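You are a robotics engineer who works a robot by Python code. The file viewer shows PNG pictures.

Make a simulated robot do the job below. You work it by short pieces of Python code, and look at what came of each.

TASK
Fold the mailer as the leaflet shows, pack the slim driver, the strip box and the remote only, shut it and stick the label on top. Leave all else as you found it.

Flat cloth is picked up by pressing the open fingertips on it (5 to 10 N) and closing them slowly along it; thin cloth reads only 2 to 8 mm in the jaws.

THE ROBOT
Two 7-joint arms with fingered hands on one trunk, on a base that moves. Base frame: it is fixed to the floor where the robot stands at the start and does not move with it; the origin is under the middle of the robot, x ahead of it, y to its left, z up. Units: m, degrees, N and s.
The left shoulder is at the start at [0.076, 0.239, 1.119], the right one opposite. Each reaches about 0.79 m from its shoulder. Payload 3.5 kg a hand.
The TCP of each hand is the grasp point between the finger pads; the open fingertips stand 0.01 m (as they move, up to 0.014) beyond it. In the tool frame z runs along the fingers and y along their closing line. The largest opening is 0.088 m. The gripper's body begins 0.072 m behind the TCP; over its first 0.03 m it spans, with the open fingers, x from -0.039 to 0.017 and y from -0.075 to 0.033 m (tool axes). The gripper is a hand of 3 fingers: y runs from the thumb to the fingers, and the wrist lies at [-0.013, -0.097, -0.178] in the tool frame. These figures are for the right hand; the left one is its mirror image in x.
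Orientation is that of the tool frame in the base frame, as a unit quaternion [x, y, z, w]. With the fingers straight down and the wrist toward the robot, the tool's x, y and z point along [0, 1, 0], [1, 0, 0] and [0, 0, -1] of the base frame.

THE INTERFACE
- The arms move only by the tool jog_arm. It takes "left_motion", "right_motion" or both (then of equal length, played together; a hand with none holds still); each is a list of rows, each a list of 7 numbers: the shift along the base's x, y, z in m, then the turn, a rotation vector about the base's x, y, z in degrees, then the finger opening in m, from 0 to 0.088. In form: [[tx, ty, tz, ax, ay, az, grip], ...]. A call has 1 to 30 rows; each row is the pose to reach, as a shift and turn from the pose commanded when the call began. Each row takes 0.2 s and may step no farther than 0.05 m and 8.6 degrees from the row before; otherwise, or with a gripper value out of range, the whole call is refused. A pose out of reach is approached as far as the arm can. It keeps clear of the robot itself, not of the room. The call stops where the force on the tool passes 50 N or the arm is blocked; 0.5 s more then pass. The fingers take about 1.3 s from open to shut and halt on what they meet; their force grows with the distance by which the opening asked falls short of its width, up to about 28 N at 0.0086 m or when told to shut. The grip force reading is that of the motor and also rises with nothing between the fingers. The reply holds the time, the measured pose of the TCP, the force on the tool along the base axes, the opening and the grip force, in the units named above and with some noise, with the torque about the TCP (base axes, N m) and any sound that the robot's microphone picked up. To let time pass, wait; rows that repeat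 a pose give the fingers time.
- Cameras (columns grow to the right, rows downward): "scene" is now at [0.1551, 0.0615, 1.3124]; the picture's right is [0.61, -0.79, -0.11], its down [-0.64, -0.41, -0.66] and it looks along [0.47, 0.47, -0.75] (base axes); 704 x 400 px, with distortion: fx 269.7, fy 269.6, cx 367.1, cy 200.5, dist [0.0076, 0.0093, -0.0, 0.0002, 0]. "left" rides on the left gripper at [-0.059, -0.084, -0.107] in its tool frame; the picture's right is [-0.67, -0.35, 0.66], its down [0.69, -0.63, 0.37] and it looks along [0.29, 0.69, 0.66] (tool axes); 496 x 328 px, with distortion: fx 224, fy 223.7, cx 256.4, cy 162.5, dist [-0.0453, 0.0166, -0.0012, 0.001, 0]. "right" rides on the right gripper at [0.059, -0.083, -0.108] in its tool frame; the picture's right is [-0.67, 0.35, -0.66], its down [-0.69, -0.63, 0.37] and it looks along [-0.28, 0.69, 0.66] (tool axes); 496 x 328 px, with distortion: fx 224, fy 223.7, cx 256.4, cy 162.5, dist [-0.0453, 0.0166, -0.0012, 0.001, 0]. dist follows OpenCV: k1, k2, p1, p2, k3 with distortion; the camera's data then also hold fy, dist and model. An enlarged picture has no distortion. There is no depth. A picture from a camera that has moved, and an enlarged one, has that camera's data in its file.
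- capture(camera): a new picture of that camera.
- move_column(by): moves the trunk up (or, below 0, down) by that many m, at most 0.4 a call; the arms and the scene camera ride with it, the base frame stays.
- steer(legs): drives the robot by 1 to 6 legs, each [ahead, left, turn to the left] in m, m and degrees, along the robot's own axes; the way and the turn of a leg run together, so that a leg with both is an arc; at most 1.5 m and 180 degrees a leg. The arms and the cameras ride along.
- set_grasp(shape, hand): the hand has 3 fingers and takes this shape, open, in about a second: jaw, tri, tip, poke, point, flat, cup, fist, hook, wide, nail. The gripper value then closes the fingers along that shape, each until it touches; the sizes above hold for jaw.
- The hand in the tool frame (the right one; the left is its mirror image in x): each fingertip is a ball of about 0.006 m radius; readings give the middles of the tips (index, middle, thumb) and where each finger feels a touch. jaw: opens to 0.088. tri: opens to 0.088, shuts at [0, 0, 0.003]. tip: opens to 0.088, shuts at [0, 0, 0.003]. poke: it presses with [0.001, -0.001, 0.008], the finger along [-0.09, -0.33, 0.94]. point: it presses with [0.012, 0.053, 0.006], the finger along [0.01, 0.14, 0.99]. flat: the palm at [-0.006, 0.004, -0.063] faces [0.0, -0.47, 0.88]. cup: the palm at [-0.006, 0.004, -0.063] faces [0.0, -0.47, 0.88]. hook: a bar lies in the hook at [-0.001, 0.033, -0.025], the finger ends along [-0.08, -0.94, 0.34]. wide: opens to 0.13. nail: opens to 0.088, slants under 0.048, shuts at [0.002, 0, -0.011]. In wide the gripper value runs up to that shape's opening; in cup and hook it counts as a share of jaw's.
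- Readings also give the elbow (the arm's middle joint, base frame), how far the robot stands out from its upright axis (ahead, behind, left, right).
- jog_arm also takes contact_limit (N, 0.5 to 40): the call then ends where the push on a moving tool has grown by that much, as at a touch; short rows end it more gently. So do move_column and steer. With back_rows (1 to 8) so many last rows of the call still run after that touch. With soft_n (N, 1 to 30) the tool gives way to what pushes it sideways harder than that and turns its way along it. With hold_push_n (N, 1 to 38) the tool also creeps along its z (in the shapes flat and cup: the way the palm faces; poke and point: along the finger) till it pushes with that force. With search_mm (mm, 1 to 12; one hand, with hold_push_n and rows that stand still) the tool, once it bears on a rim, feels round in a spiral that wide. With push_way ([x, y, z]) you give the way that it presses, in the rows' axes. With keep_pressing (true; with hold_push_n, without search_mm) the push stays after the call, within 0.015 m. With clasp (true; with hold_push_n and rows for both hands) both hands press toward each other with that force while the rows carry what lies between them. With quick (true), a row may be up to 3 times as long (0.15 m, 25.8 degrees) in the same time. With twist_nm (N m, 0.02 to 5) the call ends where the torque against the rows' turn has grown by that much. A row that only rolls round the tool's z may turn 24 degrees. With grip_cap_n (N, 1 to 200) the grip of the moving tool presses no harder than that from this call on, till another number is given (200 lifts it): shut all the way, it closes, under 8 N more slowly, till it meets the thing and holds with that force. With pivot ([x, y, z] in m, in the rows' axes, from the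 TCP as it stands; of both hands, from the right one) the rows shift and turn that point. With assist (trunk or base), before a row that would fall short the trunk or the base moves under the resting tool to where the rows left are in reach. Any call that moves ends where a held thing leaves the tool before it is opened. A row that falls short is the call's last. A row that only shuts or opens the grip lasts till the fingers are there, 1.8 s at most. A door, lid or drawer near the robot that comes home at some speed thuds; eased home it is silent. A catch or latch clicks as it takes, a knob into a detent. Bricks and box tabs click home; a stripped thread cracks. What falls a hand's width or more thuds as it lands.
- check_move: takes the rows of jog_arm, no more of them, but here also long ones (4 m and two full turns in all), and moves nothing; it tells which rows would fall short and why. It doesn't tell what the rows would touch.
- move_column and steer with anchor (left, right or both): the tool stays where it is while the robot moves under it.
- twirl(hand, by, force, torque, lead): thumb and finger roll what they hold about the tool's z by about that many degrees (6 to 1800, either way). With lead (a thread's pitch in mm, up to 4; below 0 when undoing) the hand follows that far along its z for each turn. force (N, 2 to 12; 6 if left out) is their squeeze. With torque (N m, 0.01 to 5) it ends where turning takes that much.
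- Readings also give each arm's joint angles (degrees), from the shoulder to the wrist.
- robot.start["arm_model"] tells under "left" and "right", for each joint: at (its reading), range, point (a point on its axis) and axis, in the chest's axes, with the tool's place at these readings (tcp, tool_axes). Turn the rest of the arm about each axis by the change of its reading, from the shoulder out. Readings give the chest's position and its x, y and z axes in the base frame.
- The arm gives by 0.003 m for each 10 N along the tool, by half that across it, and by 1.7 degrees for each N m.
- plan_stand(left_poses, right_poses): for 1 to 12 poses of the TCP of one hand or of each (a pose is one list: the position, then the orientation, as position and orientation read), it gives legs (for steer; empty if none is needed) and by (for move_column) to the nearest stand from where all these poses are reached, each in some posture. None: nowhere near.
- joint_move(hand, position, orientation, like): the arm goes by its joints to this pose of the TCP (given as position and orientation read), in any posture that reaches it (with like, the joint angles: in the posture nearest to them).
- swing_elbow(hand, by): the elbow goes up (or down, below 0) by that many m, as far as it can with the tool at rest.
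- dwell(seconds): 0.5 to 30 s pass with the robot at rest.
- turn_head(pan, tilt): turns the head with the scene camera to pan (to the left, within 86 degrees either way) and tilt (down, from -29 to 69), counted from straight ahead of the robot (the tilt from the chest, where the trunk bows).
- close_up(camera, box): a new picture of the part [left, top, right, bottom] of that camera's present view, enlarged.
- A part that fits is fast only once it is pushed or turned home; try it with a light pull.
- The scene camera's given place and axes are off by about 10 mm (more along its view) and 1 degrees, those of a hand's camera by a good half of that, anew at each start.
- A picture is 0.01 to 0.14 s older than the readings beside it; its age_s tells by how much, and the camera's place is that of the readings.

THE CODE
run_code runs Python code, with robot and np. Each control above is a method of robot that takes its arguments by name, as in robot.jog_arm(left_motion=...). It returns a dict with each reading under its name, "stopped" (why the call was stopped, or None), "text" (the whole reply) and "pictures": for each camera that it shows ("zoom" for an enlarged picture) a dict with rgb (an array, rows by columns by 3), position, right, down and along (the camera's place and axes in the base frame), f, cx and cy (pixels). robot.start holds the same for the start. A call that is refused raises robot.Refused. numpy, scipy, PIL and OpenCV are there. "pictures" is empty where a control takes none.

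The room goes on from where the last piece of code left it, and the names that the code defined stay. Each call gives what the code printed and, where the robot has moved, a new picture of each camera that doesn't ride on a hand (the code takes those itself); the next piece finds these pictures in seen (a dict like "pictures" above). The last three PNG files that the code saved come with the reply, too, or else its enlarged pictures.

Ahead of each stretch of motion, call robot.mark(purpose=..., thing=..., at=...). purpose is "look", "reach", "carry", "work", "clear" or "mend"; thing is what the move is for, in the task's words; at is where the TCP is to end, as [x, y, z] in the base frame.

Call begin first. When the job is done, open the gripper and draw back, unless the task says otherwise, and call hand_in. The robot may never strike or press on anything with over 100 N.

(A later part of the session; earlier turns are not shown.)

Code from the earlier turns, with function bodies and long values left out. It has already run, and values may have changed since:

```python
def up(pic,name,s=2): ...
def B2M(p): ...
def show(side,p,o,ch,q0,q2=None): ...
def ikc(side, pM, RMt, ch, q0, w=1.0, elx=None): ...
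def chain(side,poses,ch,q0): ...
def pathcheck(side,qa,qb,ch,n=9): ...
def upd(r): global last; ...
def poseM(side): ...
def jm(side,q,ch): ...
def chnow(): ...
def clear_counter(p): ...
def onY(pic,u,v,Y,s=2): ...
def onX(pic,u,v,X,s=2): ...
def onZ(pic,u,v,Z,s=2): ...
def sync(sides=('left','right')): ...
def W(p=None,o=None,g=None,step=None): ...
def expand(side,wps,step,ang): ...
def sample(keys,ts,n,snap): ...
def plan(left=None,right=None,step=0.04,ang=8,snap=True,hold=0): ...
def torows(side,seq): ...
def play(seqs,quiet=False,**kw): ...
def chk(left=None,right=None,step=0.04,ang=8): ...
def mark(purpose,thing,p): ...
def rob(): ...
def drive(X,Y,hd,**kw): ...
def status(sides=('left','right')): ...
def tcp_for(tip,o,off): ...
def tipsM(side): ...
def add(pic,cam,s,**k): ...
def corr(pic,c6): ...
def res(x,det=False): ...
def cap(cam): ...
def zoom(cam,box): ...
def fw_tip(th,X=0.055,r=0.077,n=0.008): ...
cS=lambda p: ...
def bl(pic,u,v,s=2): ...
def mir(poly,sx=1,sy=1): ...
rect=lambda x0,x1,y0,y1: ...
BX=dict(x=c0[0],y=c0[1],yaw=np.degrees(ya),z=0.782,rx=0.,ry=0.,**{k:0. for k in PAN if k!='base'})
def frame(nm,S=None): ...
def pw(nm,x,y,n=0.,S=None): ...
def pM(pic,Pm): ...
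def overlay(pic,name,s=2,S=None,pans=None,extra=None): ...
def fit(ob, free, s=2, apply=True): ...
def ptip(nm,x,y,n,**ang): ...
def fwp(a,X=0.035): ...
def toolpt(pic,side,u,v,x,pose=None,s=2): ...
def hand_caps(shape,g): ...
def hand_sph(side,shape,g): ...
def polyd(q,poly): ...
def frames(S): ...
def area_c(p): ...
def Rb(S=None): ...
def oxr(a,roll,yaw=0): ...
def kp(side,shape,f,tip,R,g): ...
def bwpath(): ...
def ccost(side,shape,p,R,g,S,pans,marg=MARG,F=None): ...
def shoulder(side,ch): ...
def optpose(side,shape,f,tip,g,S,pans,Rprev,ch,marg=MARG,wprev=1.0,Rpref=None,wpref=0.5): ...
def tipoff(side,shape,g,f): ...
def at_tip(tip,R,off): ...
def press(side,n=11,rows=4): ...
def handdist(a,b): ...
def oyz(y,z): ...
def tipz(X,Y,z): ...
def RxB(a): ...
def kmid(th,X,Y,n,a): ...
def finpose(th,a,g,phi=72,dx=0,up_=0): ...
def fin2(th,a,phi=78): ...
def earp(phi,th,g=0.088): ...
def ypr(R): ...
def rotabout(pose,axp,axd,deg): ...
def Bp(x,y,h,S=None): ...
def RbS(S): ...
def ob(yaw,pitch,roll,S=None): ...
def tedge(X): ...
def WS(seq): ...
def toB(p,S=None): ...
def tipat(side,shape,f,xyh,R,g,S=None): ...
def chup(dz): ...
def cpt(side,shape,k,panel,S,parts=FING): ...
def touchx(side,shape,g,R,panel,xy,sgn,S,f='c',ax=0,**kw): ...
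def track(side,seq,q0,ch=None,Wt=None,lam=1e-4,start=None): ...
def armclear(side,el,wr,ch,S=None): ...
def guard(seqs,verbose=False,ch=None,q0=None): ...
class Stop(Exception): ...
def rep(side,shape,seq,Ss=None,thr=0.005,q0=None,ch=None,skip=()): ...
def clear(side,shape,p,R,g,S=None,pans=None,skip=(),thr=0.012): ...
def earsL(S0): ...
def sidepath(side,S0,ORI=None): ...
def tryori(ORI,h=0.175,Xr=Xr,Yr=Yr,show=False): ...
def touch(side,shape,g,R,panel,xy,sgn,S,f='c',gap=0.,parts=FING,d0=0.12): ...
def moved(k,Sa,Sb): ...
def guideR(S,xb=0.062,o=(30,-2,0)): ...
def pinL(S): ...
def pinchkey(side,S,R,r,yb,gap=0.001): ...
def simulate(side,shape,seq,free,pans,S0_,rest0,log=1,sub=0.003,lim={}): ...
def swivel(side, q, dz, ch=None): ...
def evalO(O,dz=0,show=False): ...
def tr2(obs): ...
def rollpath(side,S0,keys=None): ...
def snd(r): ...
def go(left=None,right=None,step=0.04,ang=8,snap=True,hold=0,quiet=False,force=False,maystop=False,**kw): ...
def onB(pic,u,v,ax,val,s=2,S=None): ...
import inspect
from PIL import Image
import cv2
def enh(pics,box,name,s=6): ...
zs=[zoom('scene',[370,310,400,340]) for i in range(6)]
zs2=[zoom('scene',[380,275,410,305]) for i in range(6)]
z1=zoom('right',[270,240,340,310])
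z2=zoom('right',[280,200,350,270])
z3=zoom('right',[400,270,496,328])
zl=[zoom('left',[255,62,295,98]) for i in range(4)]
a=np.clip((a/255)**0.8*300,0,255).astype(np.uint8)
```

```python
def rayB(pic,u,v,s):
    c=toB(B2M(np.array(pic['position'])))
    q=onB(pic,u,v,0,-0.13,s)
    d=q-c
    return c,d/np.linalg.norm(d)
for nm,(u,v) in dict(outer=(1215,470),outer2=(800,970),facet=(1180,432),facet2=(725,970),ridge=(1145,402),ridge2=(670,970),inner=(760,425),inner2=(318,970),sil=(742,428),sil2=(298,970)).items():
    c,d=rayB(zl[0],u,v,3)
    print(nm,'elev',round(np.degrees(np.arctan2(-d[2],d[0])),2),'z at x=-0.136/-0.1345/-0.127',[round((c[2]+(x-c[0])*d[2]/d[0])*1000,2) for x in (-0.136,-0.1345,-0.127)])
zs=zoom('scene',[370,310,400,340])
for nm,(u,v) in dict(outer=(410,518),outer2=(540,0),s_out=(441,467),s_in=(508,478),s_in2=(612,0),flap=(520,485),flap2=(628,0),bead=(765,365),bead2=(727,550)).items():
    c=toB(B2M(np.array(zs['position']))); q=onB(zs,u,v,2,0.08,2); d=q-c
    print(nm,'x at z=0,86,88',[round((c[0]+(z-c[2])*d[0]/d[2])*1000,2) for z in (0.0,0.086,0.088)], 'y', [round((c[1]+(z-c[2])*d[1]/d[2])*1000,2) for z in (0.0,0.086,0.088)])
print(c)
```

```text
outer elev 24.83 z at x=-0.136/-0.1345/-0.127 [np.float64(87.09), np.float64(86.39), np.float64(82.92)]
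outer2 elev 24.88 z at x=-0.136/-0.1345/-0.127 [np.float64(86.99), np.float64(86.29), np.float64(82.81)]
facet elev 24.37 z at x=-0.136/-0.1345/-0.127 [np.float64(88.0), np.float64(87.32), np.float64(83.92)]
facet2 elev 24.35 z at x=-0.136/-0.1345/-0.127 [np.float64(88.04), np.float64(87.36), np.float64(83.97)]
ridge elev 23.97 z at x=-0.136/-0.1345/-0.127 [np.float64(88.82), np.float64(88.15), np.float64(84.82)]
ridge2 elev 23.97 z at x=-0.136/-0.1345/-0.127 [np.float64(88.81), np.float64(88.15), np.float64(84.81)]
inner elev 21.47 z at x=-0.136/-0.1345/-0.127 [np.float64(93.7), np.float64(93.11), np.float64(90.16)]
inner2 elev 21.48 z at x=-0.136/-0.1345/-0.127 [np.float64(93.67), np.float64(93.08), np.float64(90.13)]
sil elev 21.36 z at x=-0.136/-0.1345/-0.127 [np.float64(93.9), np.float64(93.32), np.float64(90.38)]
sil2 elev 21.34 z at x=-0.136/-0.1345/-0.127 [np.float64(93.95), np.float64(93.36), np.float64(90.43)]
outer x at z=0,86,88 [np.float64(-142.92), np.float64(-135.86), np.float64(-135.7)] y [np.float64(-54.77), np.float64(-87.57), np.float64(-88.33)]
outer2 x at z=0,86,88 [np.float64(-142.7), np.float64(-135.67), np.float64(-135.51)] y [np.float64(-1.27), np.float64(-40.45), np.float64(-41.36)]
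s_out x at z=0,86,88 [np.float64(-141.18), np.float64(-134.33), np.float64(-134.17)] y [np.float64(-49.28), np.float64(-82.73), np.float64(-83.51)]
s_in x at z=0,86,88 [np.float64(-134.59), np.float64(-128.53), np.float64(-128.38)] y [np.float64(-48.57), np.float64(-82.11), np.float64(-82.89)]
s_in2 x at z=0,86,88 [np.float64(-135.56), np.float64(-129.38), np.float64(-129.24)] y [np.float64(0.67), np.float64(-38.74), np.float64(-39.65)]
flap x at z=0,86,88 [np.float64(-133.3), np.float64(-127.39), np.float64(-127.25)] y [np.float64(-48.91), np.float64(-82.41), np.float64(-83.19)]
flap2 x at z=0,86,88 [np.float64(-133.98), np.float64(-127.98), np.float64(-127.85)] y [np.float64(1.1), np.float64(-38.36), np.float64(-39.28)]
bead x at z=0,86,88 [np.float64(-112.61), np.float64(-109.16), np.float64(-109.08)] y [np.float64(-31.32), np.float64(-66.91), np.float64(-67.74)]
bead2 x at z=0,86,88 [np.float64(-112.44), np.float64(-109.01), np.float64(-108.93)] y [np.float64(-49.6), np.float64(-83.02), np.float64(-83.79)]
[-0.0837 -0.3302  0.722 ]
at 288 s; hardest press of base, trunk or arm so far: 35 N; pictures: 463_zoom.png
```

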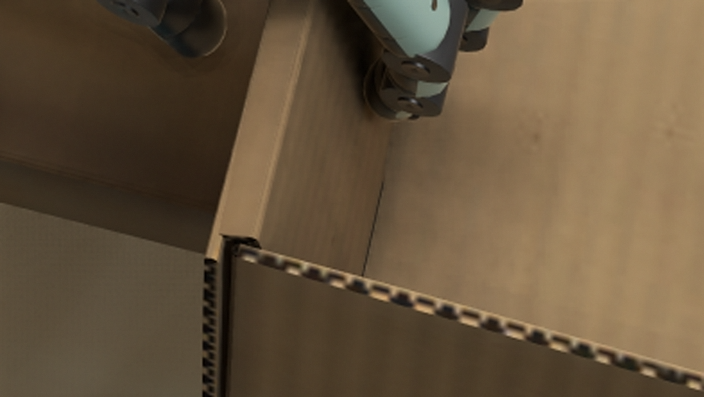

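```python
za=zoom('scene',[365,295,415,345]); zb=zoom('scene',[368,260,418,310])
def bp(pic,u,v,zs=(0,)):
    return [np.round(onB(pic,u,v,2,z,2)*1000,1) for z in zs]
print('front slot end (pressed)',bp(za,590,435))
print('back slot far end (pressed)',bp(zb,658,479))
print('front bead end',bp(za,661,455,(0,0.002,0.004)))
print('back bead end',bp(zb,724,510,(0,0.002,0.004)))
print('back floor line',bp(zb,900,425),bp(zb,1400,551))
print('2.4N bead',bp(za,595,440),bp(za,570,545))
zc=zoom('scene',[555,330,575,350]); up(zc,'z1.png',2)
zd=zoom('scene',[560,365,600,400]); up(zd,'z2.png',2)
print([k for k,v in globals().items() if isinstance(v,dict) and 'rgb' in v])
import os; print(sorted(os.listdir('.'))[:200])
```

```text
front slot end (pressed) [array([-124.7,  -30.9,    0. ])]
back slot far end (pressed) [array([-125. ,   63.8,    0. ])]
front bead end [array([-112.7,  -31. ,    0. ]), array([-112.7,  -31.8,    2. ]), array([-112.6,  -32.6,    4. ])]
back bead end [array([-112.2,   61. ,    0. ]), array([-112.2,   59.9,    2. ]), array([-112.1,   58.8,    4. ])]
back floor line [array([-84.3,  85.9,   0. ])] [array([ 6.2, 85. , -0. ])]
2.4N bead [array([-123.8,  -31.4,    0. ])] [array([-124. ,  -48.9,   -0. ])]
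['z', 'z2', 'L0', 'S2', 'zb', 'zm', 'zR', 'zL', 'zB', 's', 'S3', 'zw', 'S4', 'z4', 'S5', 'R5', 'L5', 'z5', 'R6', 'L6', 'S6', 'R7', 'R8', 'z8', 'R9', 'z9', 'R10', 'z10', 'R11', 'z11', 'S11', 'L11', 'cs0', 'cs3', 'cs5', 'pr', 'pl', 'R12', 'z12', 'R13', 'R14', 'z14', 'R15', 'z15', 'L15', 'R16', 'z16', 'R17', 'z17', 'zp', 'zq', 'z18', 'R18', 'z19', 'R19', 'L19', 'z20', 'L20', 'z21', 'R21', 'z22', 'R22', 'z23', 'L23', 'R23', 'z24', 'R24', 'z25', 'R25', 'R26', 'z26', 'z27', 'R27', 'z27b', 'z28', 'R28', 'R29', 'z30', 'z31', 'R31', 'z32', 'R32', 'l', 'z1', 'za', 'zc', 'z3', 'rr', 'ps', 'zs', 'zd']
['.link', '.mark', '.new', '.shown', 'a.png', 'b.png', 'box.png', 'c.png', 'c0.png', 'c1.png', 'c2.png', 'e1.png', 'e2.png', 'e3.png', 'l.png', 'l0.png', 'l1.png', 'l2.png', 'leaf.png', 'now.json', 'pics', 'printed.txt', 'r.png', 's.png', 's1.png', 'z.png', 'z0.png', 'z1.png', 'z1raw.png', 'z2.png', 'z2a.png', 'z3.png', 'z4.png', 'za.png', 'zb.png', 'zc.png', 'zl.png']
at 288 s; hardest press of base, trunk or arm so far: 35 N; pictures: z1.png, z2.png
```

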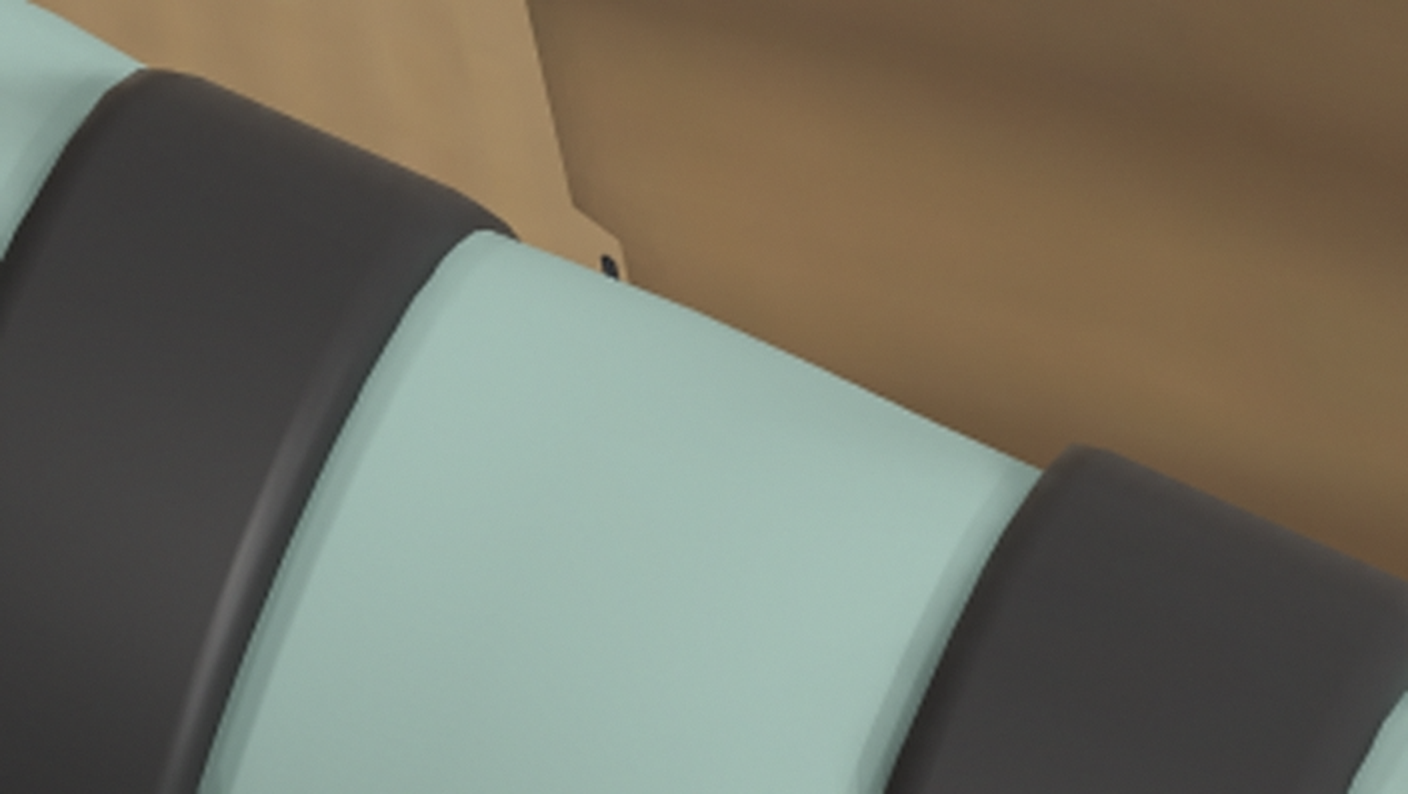

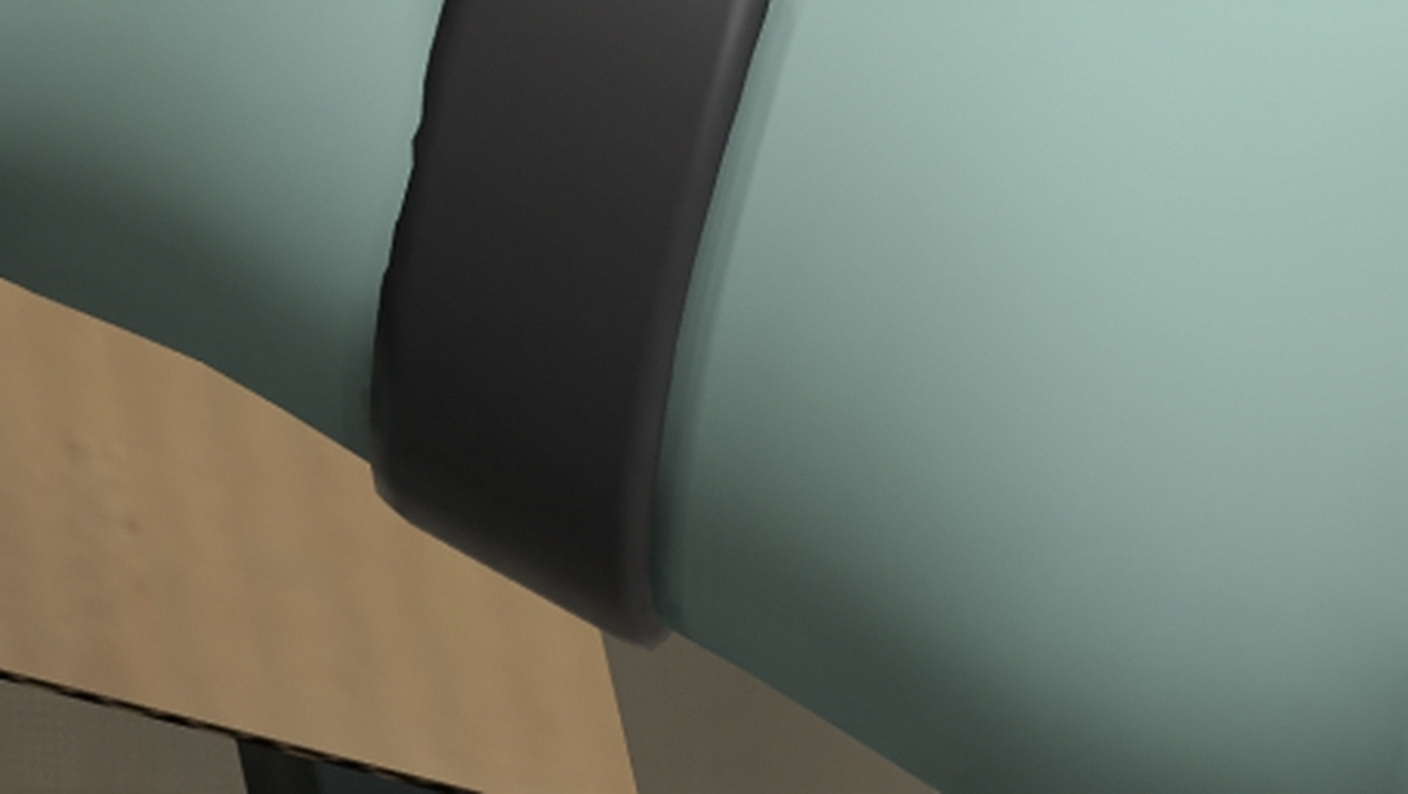

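```python
for nm,(u,v) in dict(fw_end=(955,592),fw_end2=(1038,487)).items():
    c,d=rayB(zl[0],u,v,3)
    print(nm,[round((c[2]+(x-c[0])*d[2]/d[0])*1000,2) for x in (-0.1315,-0.1308,-0.130)])
print('fw top in',bp(zs,700,540,(0.085,)),bp(zs,1300,728,(0.085,)),'fw top out',bp(zs,700,580,(0.085,)),bp(zs,1300,765,(0.085,)),'fw end',bp(zs,478,497,(0.085,)))
print('lid crease',bp(zb,760,123,(0.085,)),bp(zb,1400,274,(0.085,)))
print('strip back end',bp(zb,668,98,(0.088,)),bp(zb,697,102,(0.090,)))
print(toB(poseM('right')[0]),toB(poseM('left')[0]))
```

```text
fw_end [np.float64(87.26), np.float64(86.95), np.float64(86.6)]
fw_end2 [np.float64(87.33), np.float64(87.02), np.float64(86.67)]
fw top in [array([-111.5,  -82.4,   85. ])] [array([-59.3, -84.1,  85. ])] fw top out [array([-110.7,  -85.7,   85. ])] [array([-58.9, -87. ,  85. ])] fw end [array([-130.7,  -83.9,   85. ])]
lid crease [array([-116.7,   86.6,   85. ])] [array([-8.4, 85.9, 85. ])]
strip back end [array([-132.7,   85.4,   88. ])] [array([-127.6,   84.6,   90. ])]
[0.0581 0.0352 0.0092] [-0.1353 -0.0225  0.0402]
at 288 s; hardest press of base, trunk or arm so far: 35 N; pictures: none, as the robot has not moved
```

```python
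BX['yaw']=-2.9; BX['fw']=92.1; BX['tL']=68; BX['iL']=103
pR,RR=poseM('right')
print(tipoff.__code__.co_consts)
S1=dict(BX); S1['fw']=90
for pit in (0,-15):
  R=ob(12,pit,0)
  for S in (BX,S1):
    p=touch('right','jaw',0.012,R,'fw',(0.055,-0.0878-0.074),1,S,f='c',d0=0.05)
    print(pit,S['fw'],np.round(toB(p),4),cpt('right','jaw',(p,R,0.012),'fw',S), clear('right','jaw',p,R,0.012,S))
```

```text
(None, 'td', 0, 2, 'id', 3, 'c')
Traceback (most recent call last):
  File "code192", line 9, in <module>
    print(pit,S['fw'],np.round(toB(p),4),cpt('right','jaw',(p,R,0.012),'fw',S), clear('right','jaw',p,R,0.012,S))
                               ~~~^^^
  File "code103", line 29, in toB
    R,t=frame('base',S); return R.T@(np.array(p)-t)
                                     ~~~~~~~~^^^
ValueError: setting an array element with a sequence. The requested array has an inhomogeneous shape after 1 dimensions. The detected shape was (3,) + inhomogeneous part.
at 288 s; hardest press of base, trunk or arm so far: 35 N; pictures: none, as the robot has not moved
```

```python
for pit in (0,-15):
  R=ob(12,pit,0)
  for S in (BX,S1):
    k=touch('right','jaw',0.012,R,'fw',(0.055,-0.0878-0.074),1,S,f='c',d0=0.05)
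    print(pit,S['fw'],len(k),np.round(toB(k[0]),4))
    try: print(cpt('right','jaw',k,'fw',S))
    except Exception as e: print(e)
    print(clear('right','jaw',k[0],R,0.012,S))
print(hand_caps('jaw',0.012))
```

```text
0 92.1 3 [ 0.0544 -0.0577  0.0758]
[ 0.0587 -0.1782  0.0068]
{('thumb', 'fw'): 0.0, ('ttip', 'fw'): 0.4}
0 90 3 [ 0.0544 -0.0618  0.077 ]
[ 0.0585 -0.1775  0.0067]
{('thumb', 'fw'): 0.3, ('ttip', 'fw'): 0.0}
-15 92.1 3 [ 0.0542 -0.0628  0.0768]
[ 0.0572 -0.1739  0.0079]
{('thumb', 'fw'): 4.8, ('ttip', 'fw'): 0.0}
-15 90 3 [ 0.0542 -0.0662  0.0778]
[ 0.0572 -0.1734  0.0078]
{('thumb', 'fw'): 5.5, ('ttip', 'fw'): 0.0}
([('ttip', array([ 0.    , -0.0125,  0.003 ]), array([ 0.    , -0.0213, -0.016 ]), 0.0063), ('thumb', array([ 0.    , -0.0213, -0.016 ]), array([ 0.    , -0.0309, -0.0415]), 0.0072), ('thumb', array([ 0.    , -0.0309, -0.0415]), [0, -0.014, -0.076], 0.012), ('itip', array([0.005 , 0.0115, 0.003 ]), array([ 0.005 ,  0.0224, -0.0095]), 0.0062), ('index', array([ 0.005 ,  0.0224, -0.0095]), array([ 0.005 ,  0.0346, -0.027 ]), 0.0068), ('index', array([ 0.005 ,  0.0346, -0.027 ]), [0.005, 0.032, -0.064], 0.0072), ('mid', [-0.014, 0.03, -0.066], array([-0.011 ,  0.0346, -0.027 ]), 0.0072), ('mid', array([-0.011 ,  0.0346, -0.027 ]), array([-0.01  ,  0.0224, -0.0095]), 0.0068), ('mtip', array([-0.01  ,  0.0224, -0.0095]), array([-0.009 ,  0.0115,  0.003 ]), 0.0062), ('palm', [0.004, 0.024, -0.07], [0, -0.04, -0.105], 0.013), ('palm', [-0.014, 0.024, -0.07], [-0.024, -0.04, -0.105], 0.013), ('wrist', [-0.013, -0.056, -0.123], [-0.013, -0.08, -0.155], 0.041), ('wrist', [-0.013, -0.097, -0.178], [-0.013, -0.0971, -0.178], 0.062), ('cam', [0.064, -0.094, -0.118], [0.064, -0.0941, -0.118], 0.022), ('cam', [0.06, -0.094, -0.12], [0.02, -0.075, -0.125],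 0.01)], {'t': array([ 0.    , -0.0125,  0.003 ]), 'i': array([0.005 , 0.0115, 0.003 ])})
at 288 s; hardest press of base, trunk or arm so far: 35 N; pictures: none, as the robot has not moved
```

```python
pL,RL=poseM('left')
tg=np.array([0.152,-0.1285,0.8108])
mark('work','mailer: left inner flap tabs',tg)
go(left=[W(tg,RL,0.0,step=0.005)],hold=2,grip_cap_n=10)
sync(('right',))
R=ob(12,-8,0)
S1=dict(BX); S1['fw']=89.8
k0=touch('right','jaw',0.012,R,'fw',(0.055,-0.0878-0.072),1,BX,f='c',d0=0.05,gap=0.006)
k1=touch('right','jaw',0.012,R,'fw',(0.055,-0.0878-0.072),1,S1,f='c',d0=0.05)
print(toB(k0[0]),toB(k1[0]))
pR,RR=poseM('right')
seqR=[W(pR+np.array([0,-0.004,0.02]),RR,0.012),W(k0[0],R,0.012),W(k1[0],R,0.012,step=0.004)]
guard(plan(right=seqR),True)
```

```text
t 289.6 stopped: None
left p [ 0.1535 -0.1305  0.8105] ypr [-92.8  10.8   1.9] F [ 1.3 -0.2  4.5] w 0.0155 gf 9.7 el [-0.12 -0.34  1.07] q [ 30  25 -48  70 105 -62 -62]
  > left_touch: [[-0.0054, 0.0068, 0.0024], [0.0082, 0.0062, 0.0013], [-0.0009, -0.003, 0.0008]]
  > right_touch: [[0.0079, 0.0078, 0.009], [-0.0054, 0.0082, 0.0087], [0.0024, -0.011, 0.0093]]
[ 0.0543 -0.0535  0.0741] [ 0.0543 -0.0641  0.0756]
guard right {'wall': np.float64(0.662), 'counter': np.float64(0.082), 'table': np.float64(0.152), 'leaf': np.float64(0.37), 'box': np.float64(0.087)} err 0.000 q end [ 32.  44. -69. 113.  40. -83.  94.] q2 39.0 44.0 q4 89.0 113.0 |q6| 57.0 83.0 el [ 0.62 -0.35  1.11]
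at 290 s; hardest press of base, trunk or arm so far: 35 N; pictures: scene
```

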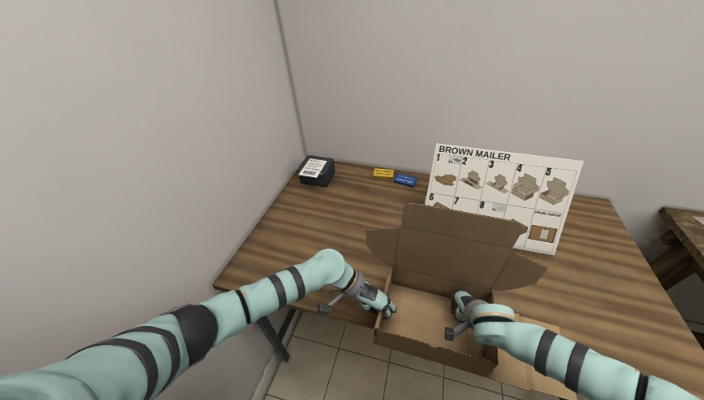

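```python
am=robot.start['arm_model']['right']
try:
    print([j['range'] for j in (am['joints'] if isinstance(am,dict) and 'joints' in am else am)])
except Exception as e: print(am.keys())
R=ob(12,0,0)
k0=touch('right','jaw',0.012,R,'fw',(0.055,-0.0878-0.072),1,BX,f='c',d0=0.05,gap=0.006)
k1=touch('right','jaw',0.012,R,'fw',(0.055,-0.0878-0.072),1,S1,f='c',d0=0.05)
print(toB(k0[0]),toB(k1[0]))
seqR=[W(pR+np.array([0,-0.006,0.025]),RR,0.012),W(k0[0]+np.array([0,0,0.005]),R,0.012)]
guard(plan(right=seqR),True)
mark('reach','mailer: front wall',k0[0])
go(right=seqR,step=0.03)
print(toB(poseM('right')[0]))
z1=zoom('left',[255,62,305,108]); up(z1,'z1.png',2)
z2=zoom('scene',[365,295,465,360]); up(z2,'z2.png',2)
```

```text
dict_keys(['at', 'range', 'point', 'axis', 'slides', 'tcp', 'tool_axes'])
[ 0.0544 -0.0497  0.0735] [ 0.0544 -0.0605  0.0751]
guard right {'wall': np.float64(0.667), 'counter': np.float64(0.08), 'table': np.float64(0.157), 'leaf': np.float64(0.374), 'box': np.float64(0.089)} err 0.000 q end [ 28.  44. -67. 114.  29. -79.  95.] q2 39.0 44.0 q4 91.0 114.0 |q6| 59.0 79.0 el [ 0.63 -0.37  1.1 ]
t 291.2 stopped: None
right p [ 0.3409 -0.1631  0.8539] ypr [ 9.3 -0.  -0.2] F [ 0.2 -0.2  0.5] w 0.0118 gf 0.1 el [ 0.62 -0.37  1.09] q [ 27  44 -67 113  27 -78  94]
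  > left_touch: [[-0.0049, 0.0057, 0.0021], [0.0091, 0.0067, 0.0024], [-0.0004, -0.0034, 0.001]]
  resync right [ 0.0016  0.0005 -0.0066]
[ 0.056  -0.0491  0.0719]
at 291 s; hardest press of base, trunk or arm so far: 35 N; pictures: scene, z1.png, z2.png
```

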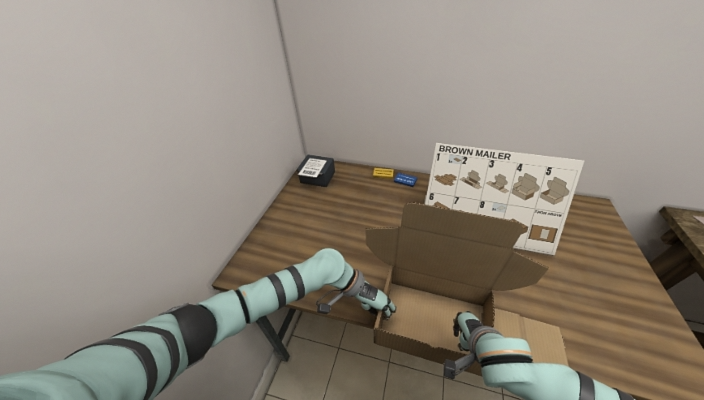

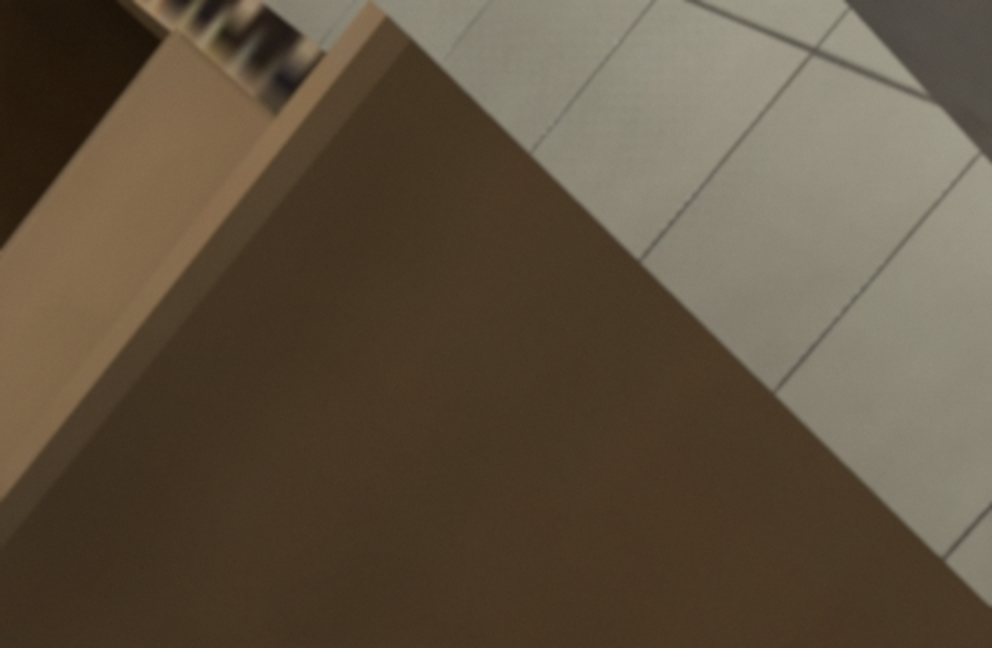

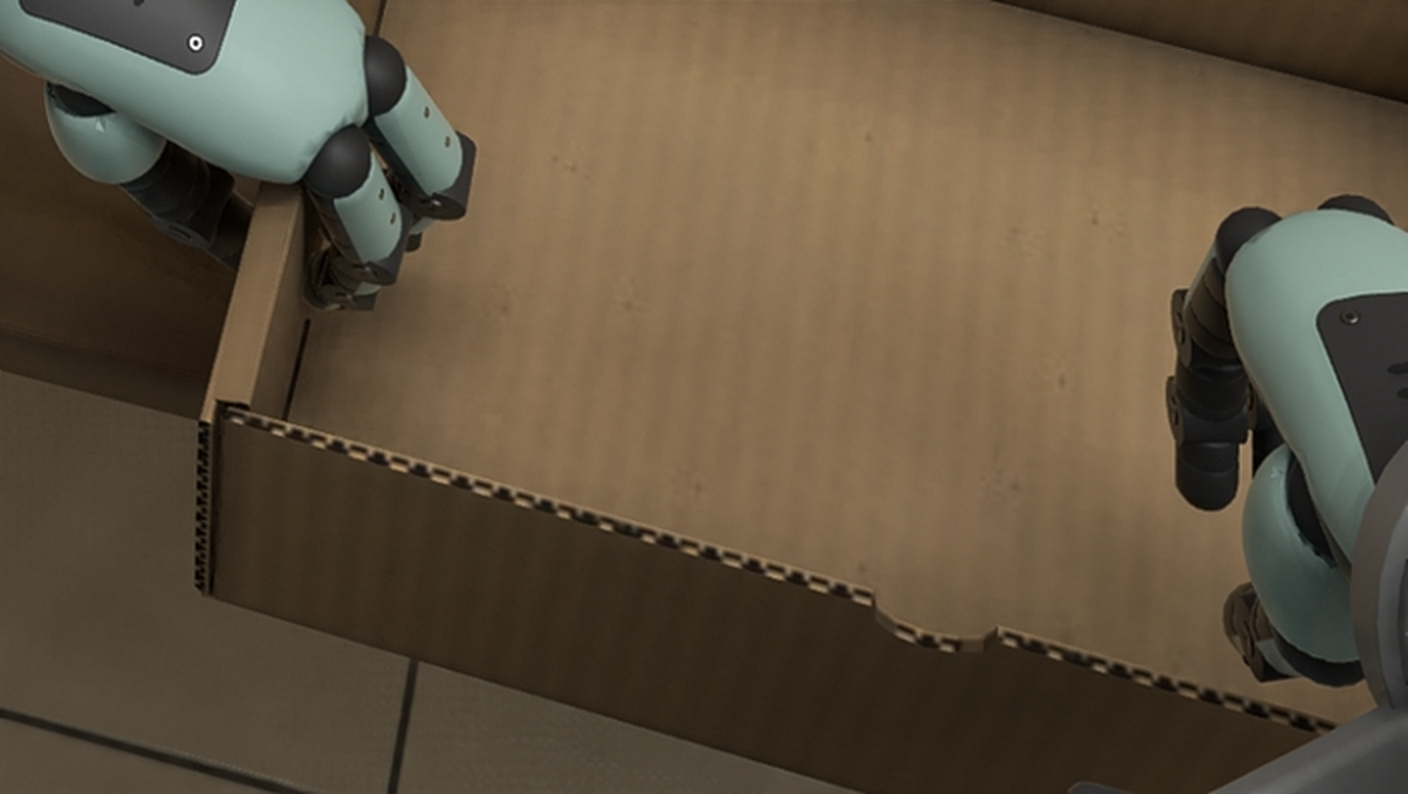

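```python
z0=zoom('left',[240,45,290,91]); up(z0,'z0.png',2)
tg=Bp(0.056,-0.0595,0.072)
mark('work','mailer: front wall',tg)
go(right=[W(tg,R,0.012,step=0.004)],hold=1)
z1=zoom('left',[240,45,290,91]); up(z1,'z1.png',2)
z2=zoom('scene',[365,295,465,360]); up(z2,'z2.png',2)
```

```text
t 292.3 stopped: None
right p [ 0.34   -0.1732  0.8543] ypr [ 8.8 -0.  -0.2] F [0.2 0.5 0.2] w 0.0119 gf 0.0 el [ 0.62 -0.37  1.1 ] q [ 26  44 -68 115  26 -80  96]
  > left_touch: [[-0.0049, 0.0063, 0.0019], [0.0092, 0.007, 0.0017], [0.0003, -0.0035, 0.0023]]
  > right_touch: [-, -, [0.0016, -0.028, -0.0148]]
at 292 s; hardest press of base, trunk or arm so far: 35 N; pictures: scene, z0.png, z1.png, z2.png
```

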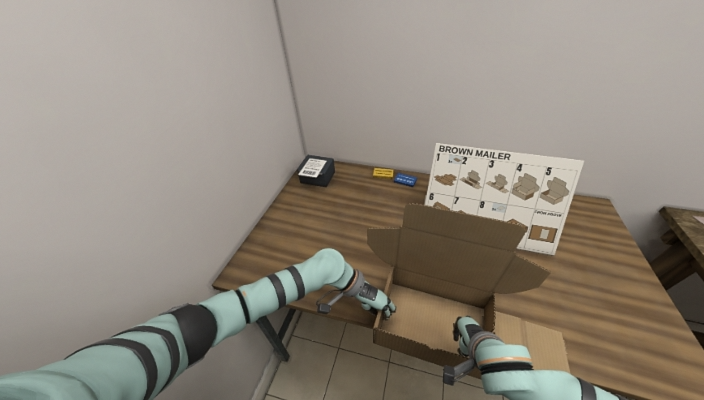

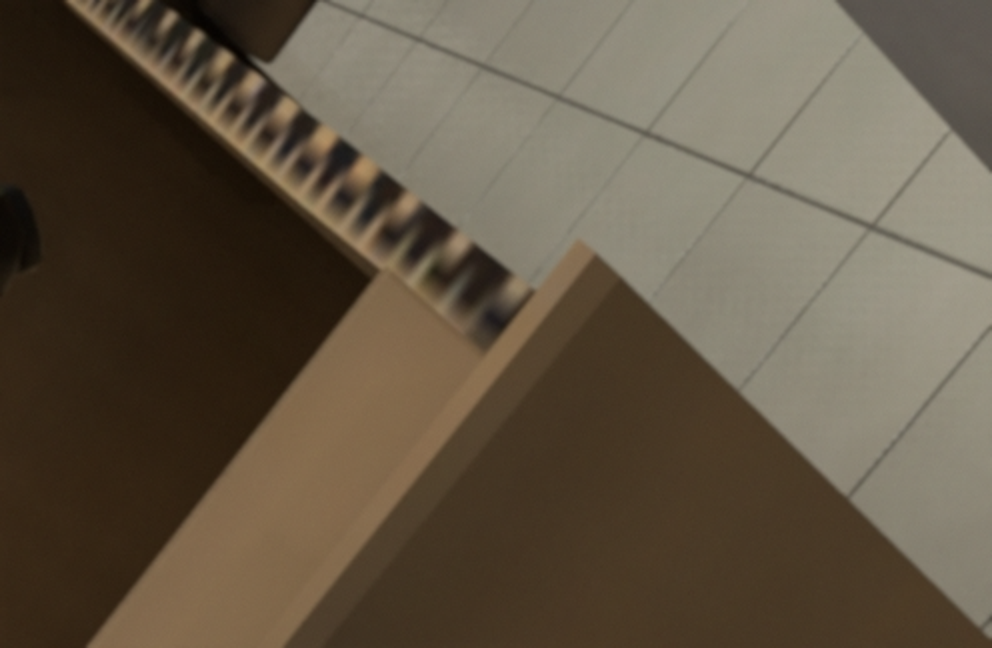

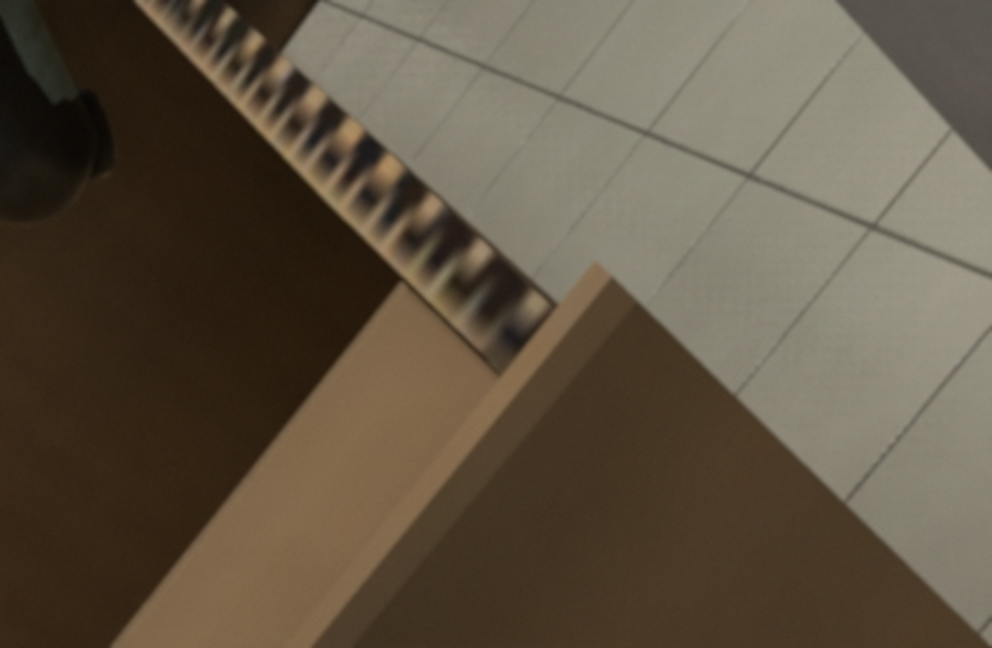

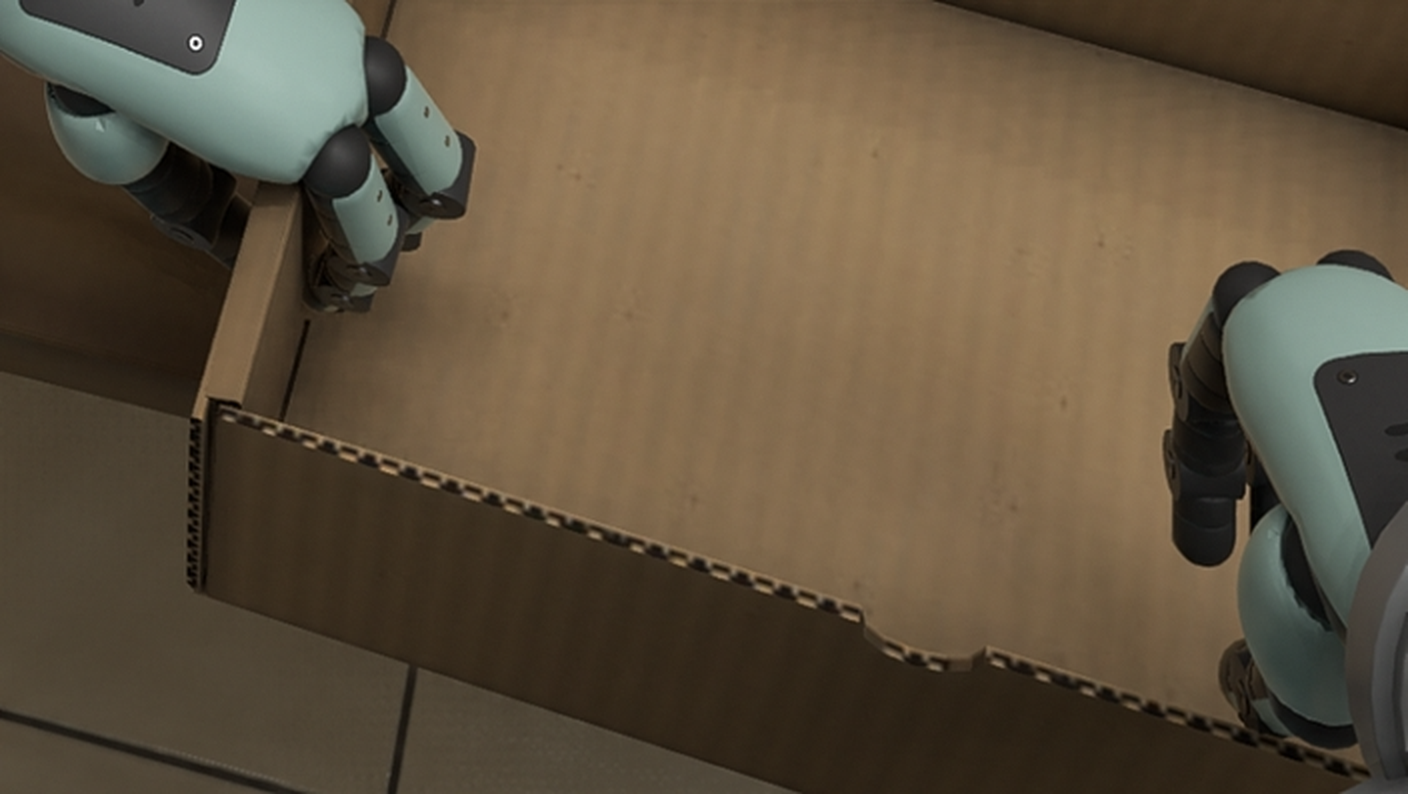

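```python
pL,RL=poseM('left')
mark('work','mailer: left inner flap tabs',pL-np.array([0,0,0.005]))
r=robot.jog_arm(left_motion=[[0,0,0,0,0,0,0.0]]*7,hold_push_n=22,keep_pressing=True,push_way=[0,0,-1])
upd(r); print(snd(r)); status()
z1=zoom('left',[235,40,285,86]); up(z1,'z1.png',2)
z2=zoom('scene',[365,295,415,345]); up(z2,'z2.png',2)
```

```text
[]
t 293.8 stopped: None
left p [ 0.1536 -0.129   0.8086] ypr [-92.7  10.9   1.9] F [-1.1 -0.7 22.2] w 0.0107 gf 9.5 el [-0.12 -0.34  1.07] q [ 30  25 -48  69 105 -62 -63]
right p [ 0.3385 -0.174   0.8534] ypr [ 8.9 -0.  -0.2] F [-0.2  1.1 -0.5] w 0.0127 gf 0.1 el [ 0.62 -0.37  1.1 ] q [ 26  44 -68 115  26 -80  96]
  > left_touch: [[-0.0047, 0.0051, 0.0019], [0.0094, 0.0064, 0.002], [-0.0014, -0.0025, 0.0016]]
  > right_touch: [-, -, [0.0018, -0.0296, -0.0153]]
at 294 s; hardest press of base, trunk or arm so far: 35 N; pictures: scene, z1.png, z2.png
```

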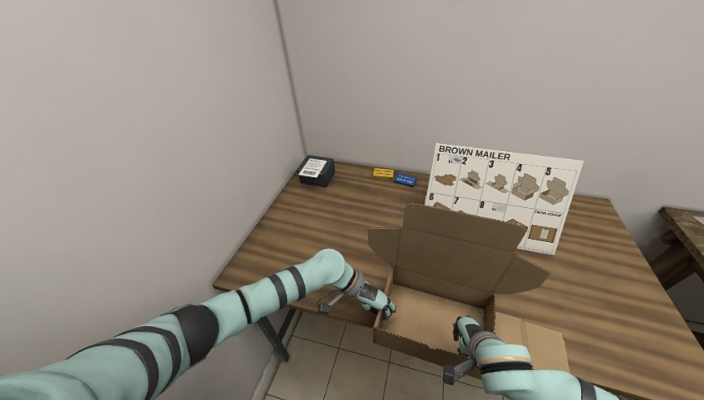

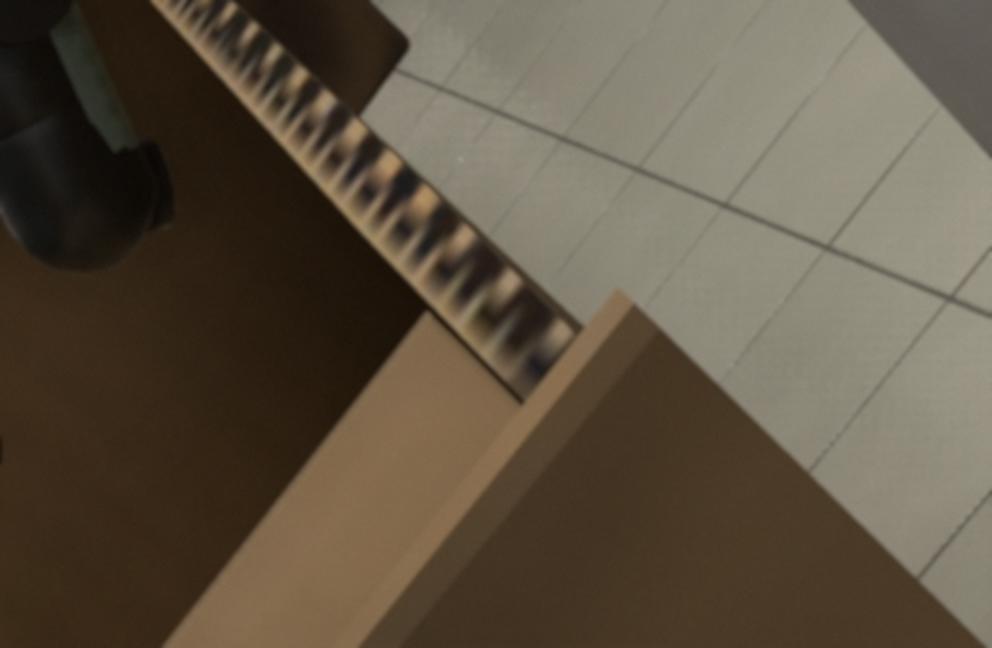

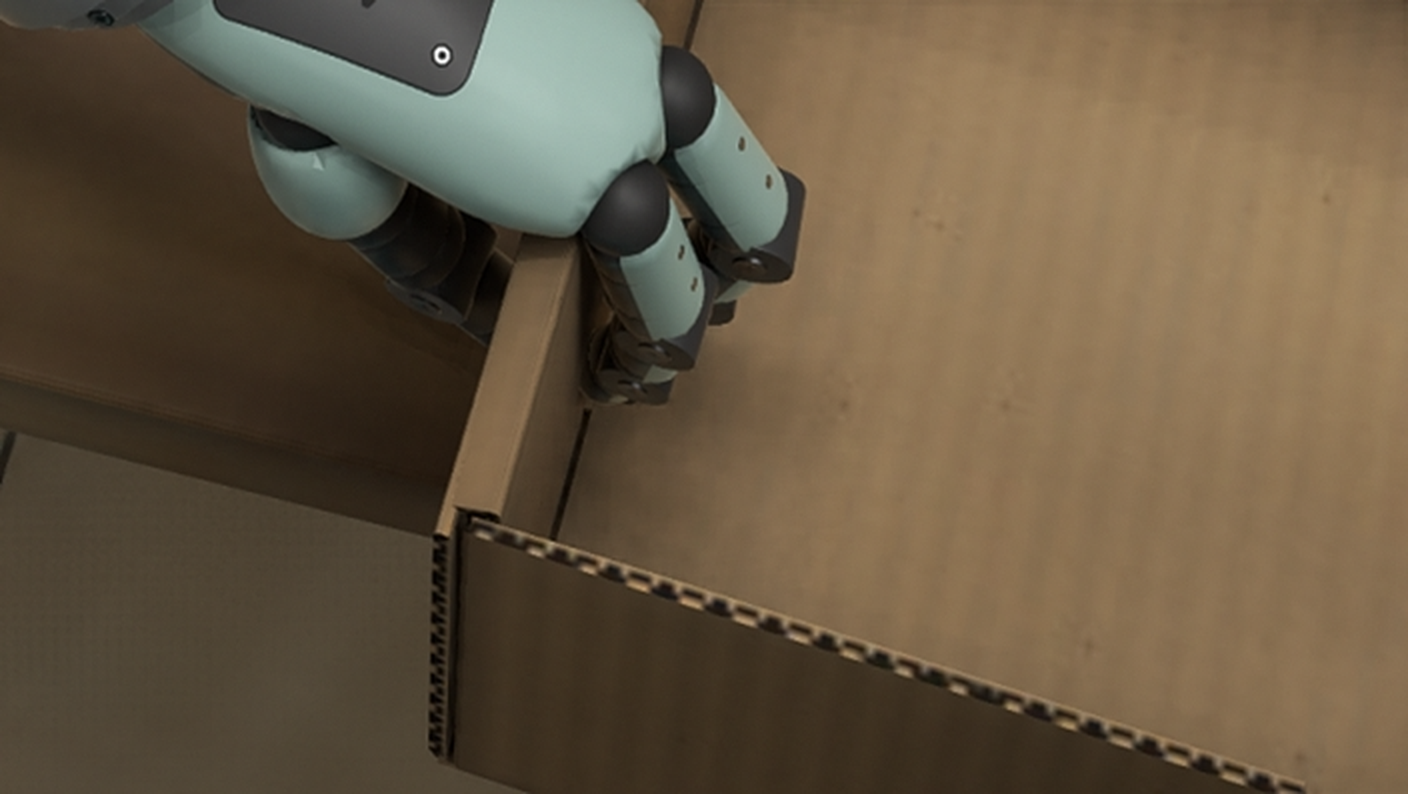

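```python
sync(('right',))
pR,RR=poseM('right')
tg=pR+np.array([0,-0.0028,0])
mark('work','mailer: front wall',tg)
go(right=[W(tg,RR,0.012,step=0.001)],hold=3)
status(('left',))
z1=zoom('left',[235,40,285,86]); up(z1,'z1.png',2)
z2=zoom('scene',[365,295,415,345]); up(z2,'z2.png',2)
z3=zoom('scene',[368,260,418,310]); up(z3,'z3.png',2)
```

```text
t 295.9 stopped: None
right p [ 0.3392 -0.1773  0.8537] ypr [ 8.9 -0.  -0.2] F [-0.  -0.5  0. ] w 0.0104 gf 0.2 el [ 0.63 -0.37  1.1 ] q [ 26  44 -68 115  26 -80  96]
  > left_touch: [[-0.0046, 0.006, 0.0024], [0.0102, 0.0068, 0.0017], [-0.0007, -0.0035, 0.0022]]
t 295.9 stopped: None
left p [ 0.1537 -0.1291  0.8081] ypr [-92.7  10.9   1.9] F [-1.3 -0.7 20.9] w 0.0107 gf 9.8 el [-0.12 -0.34  1.06] q [ 30  25 -48  69 105 -62 -63]
  > left_touch: [[-0.0046, 0.006, 0.0024], [0.0102, 0.0068, 0.0017], [-0.0007, -0.0035, 0.0022]]
at 296 s; hardest press of base, trunk or arm so far: 35 N; pictures: scene, z1.png, z2.png, z3.png
```

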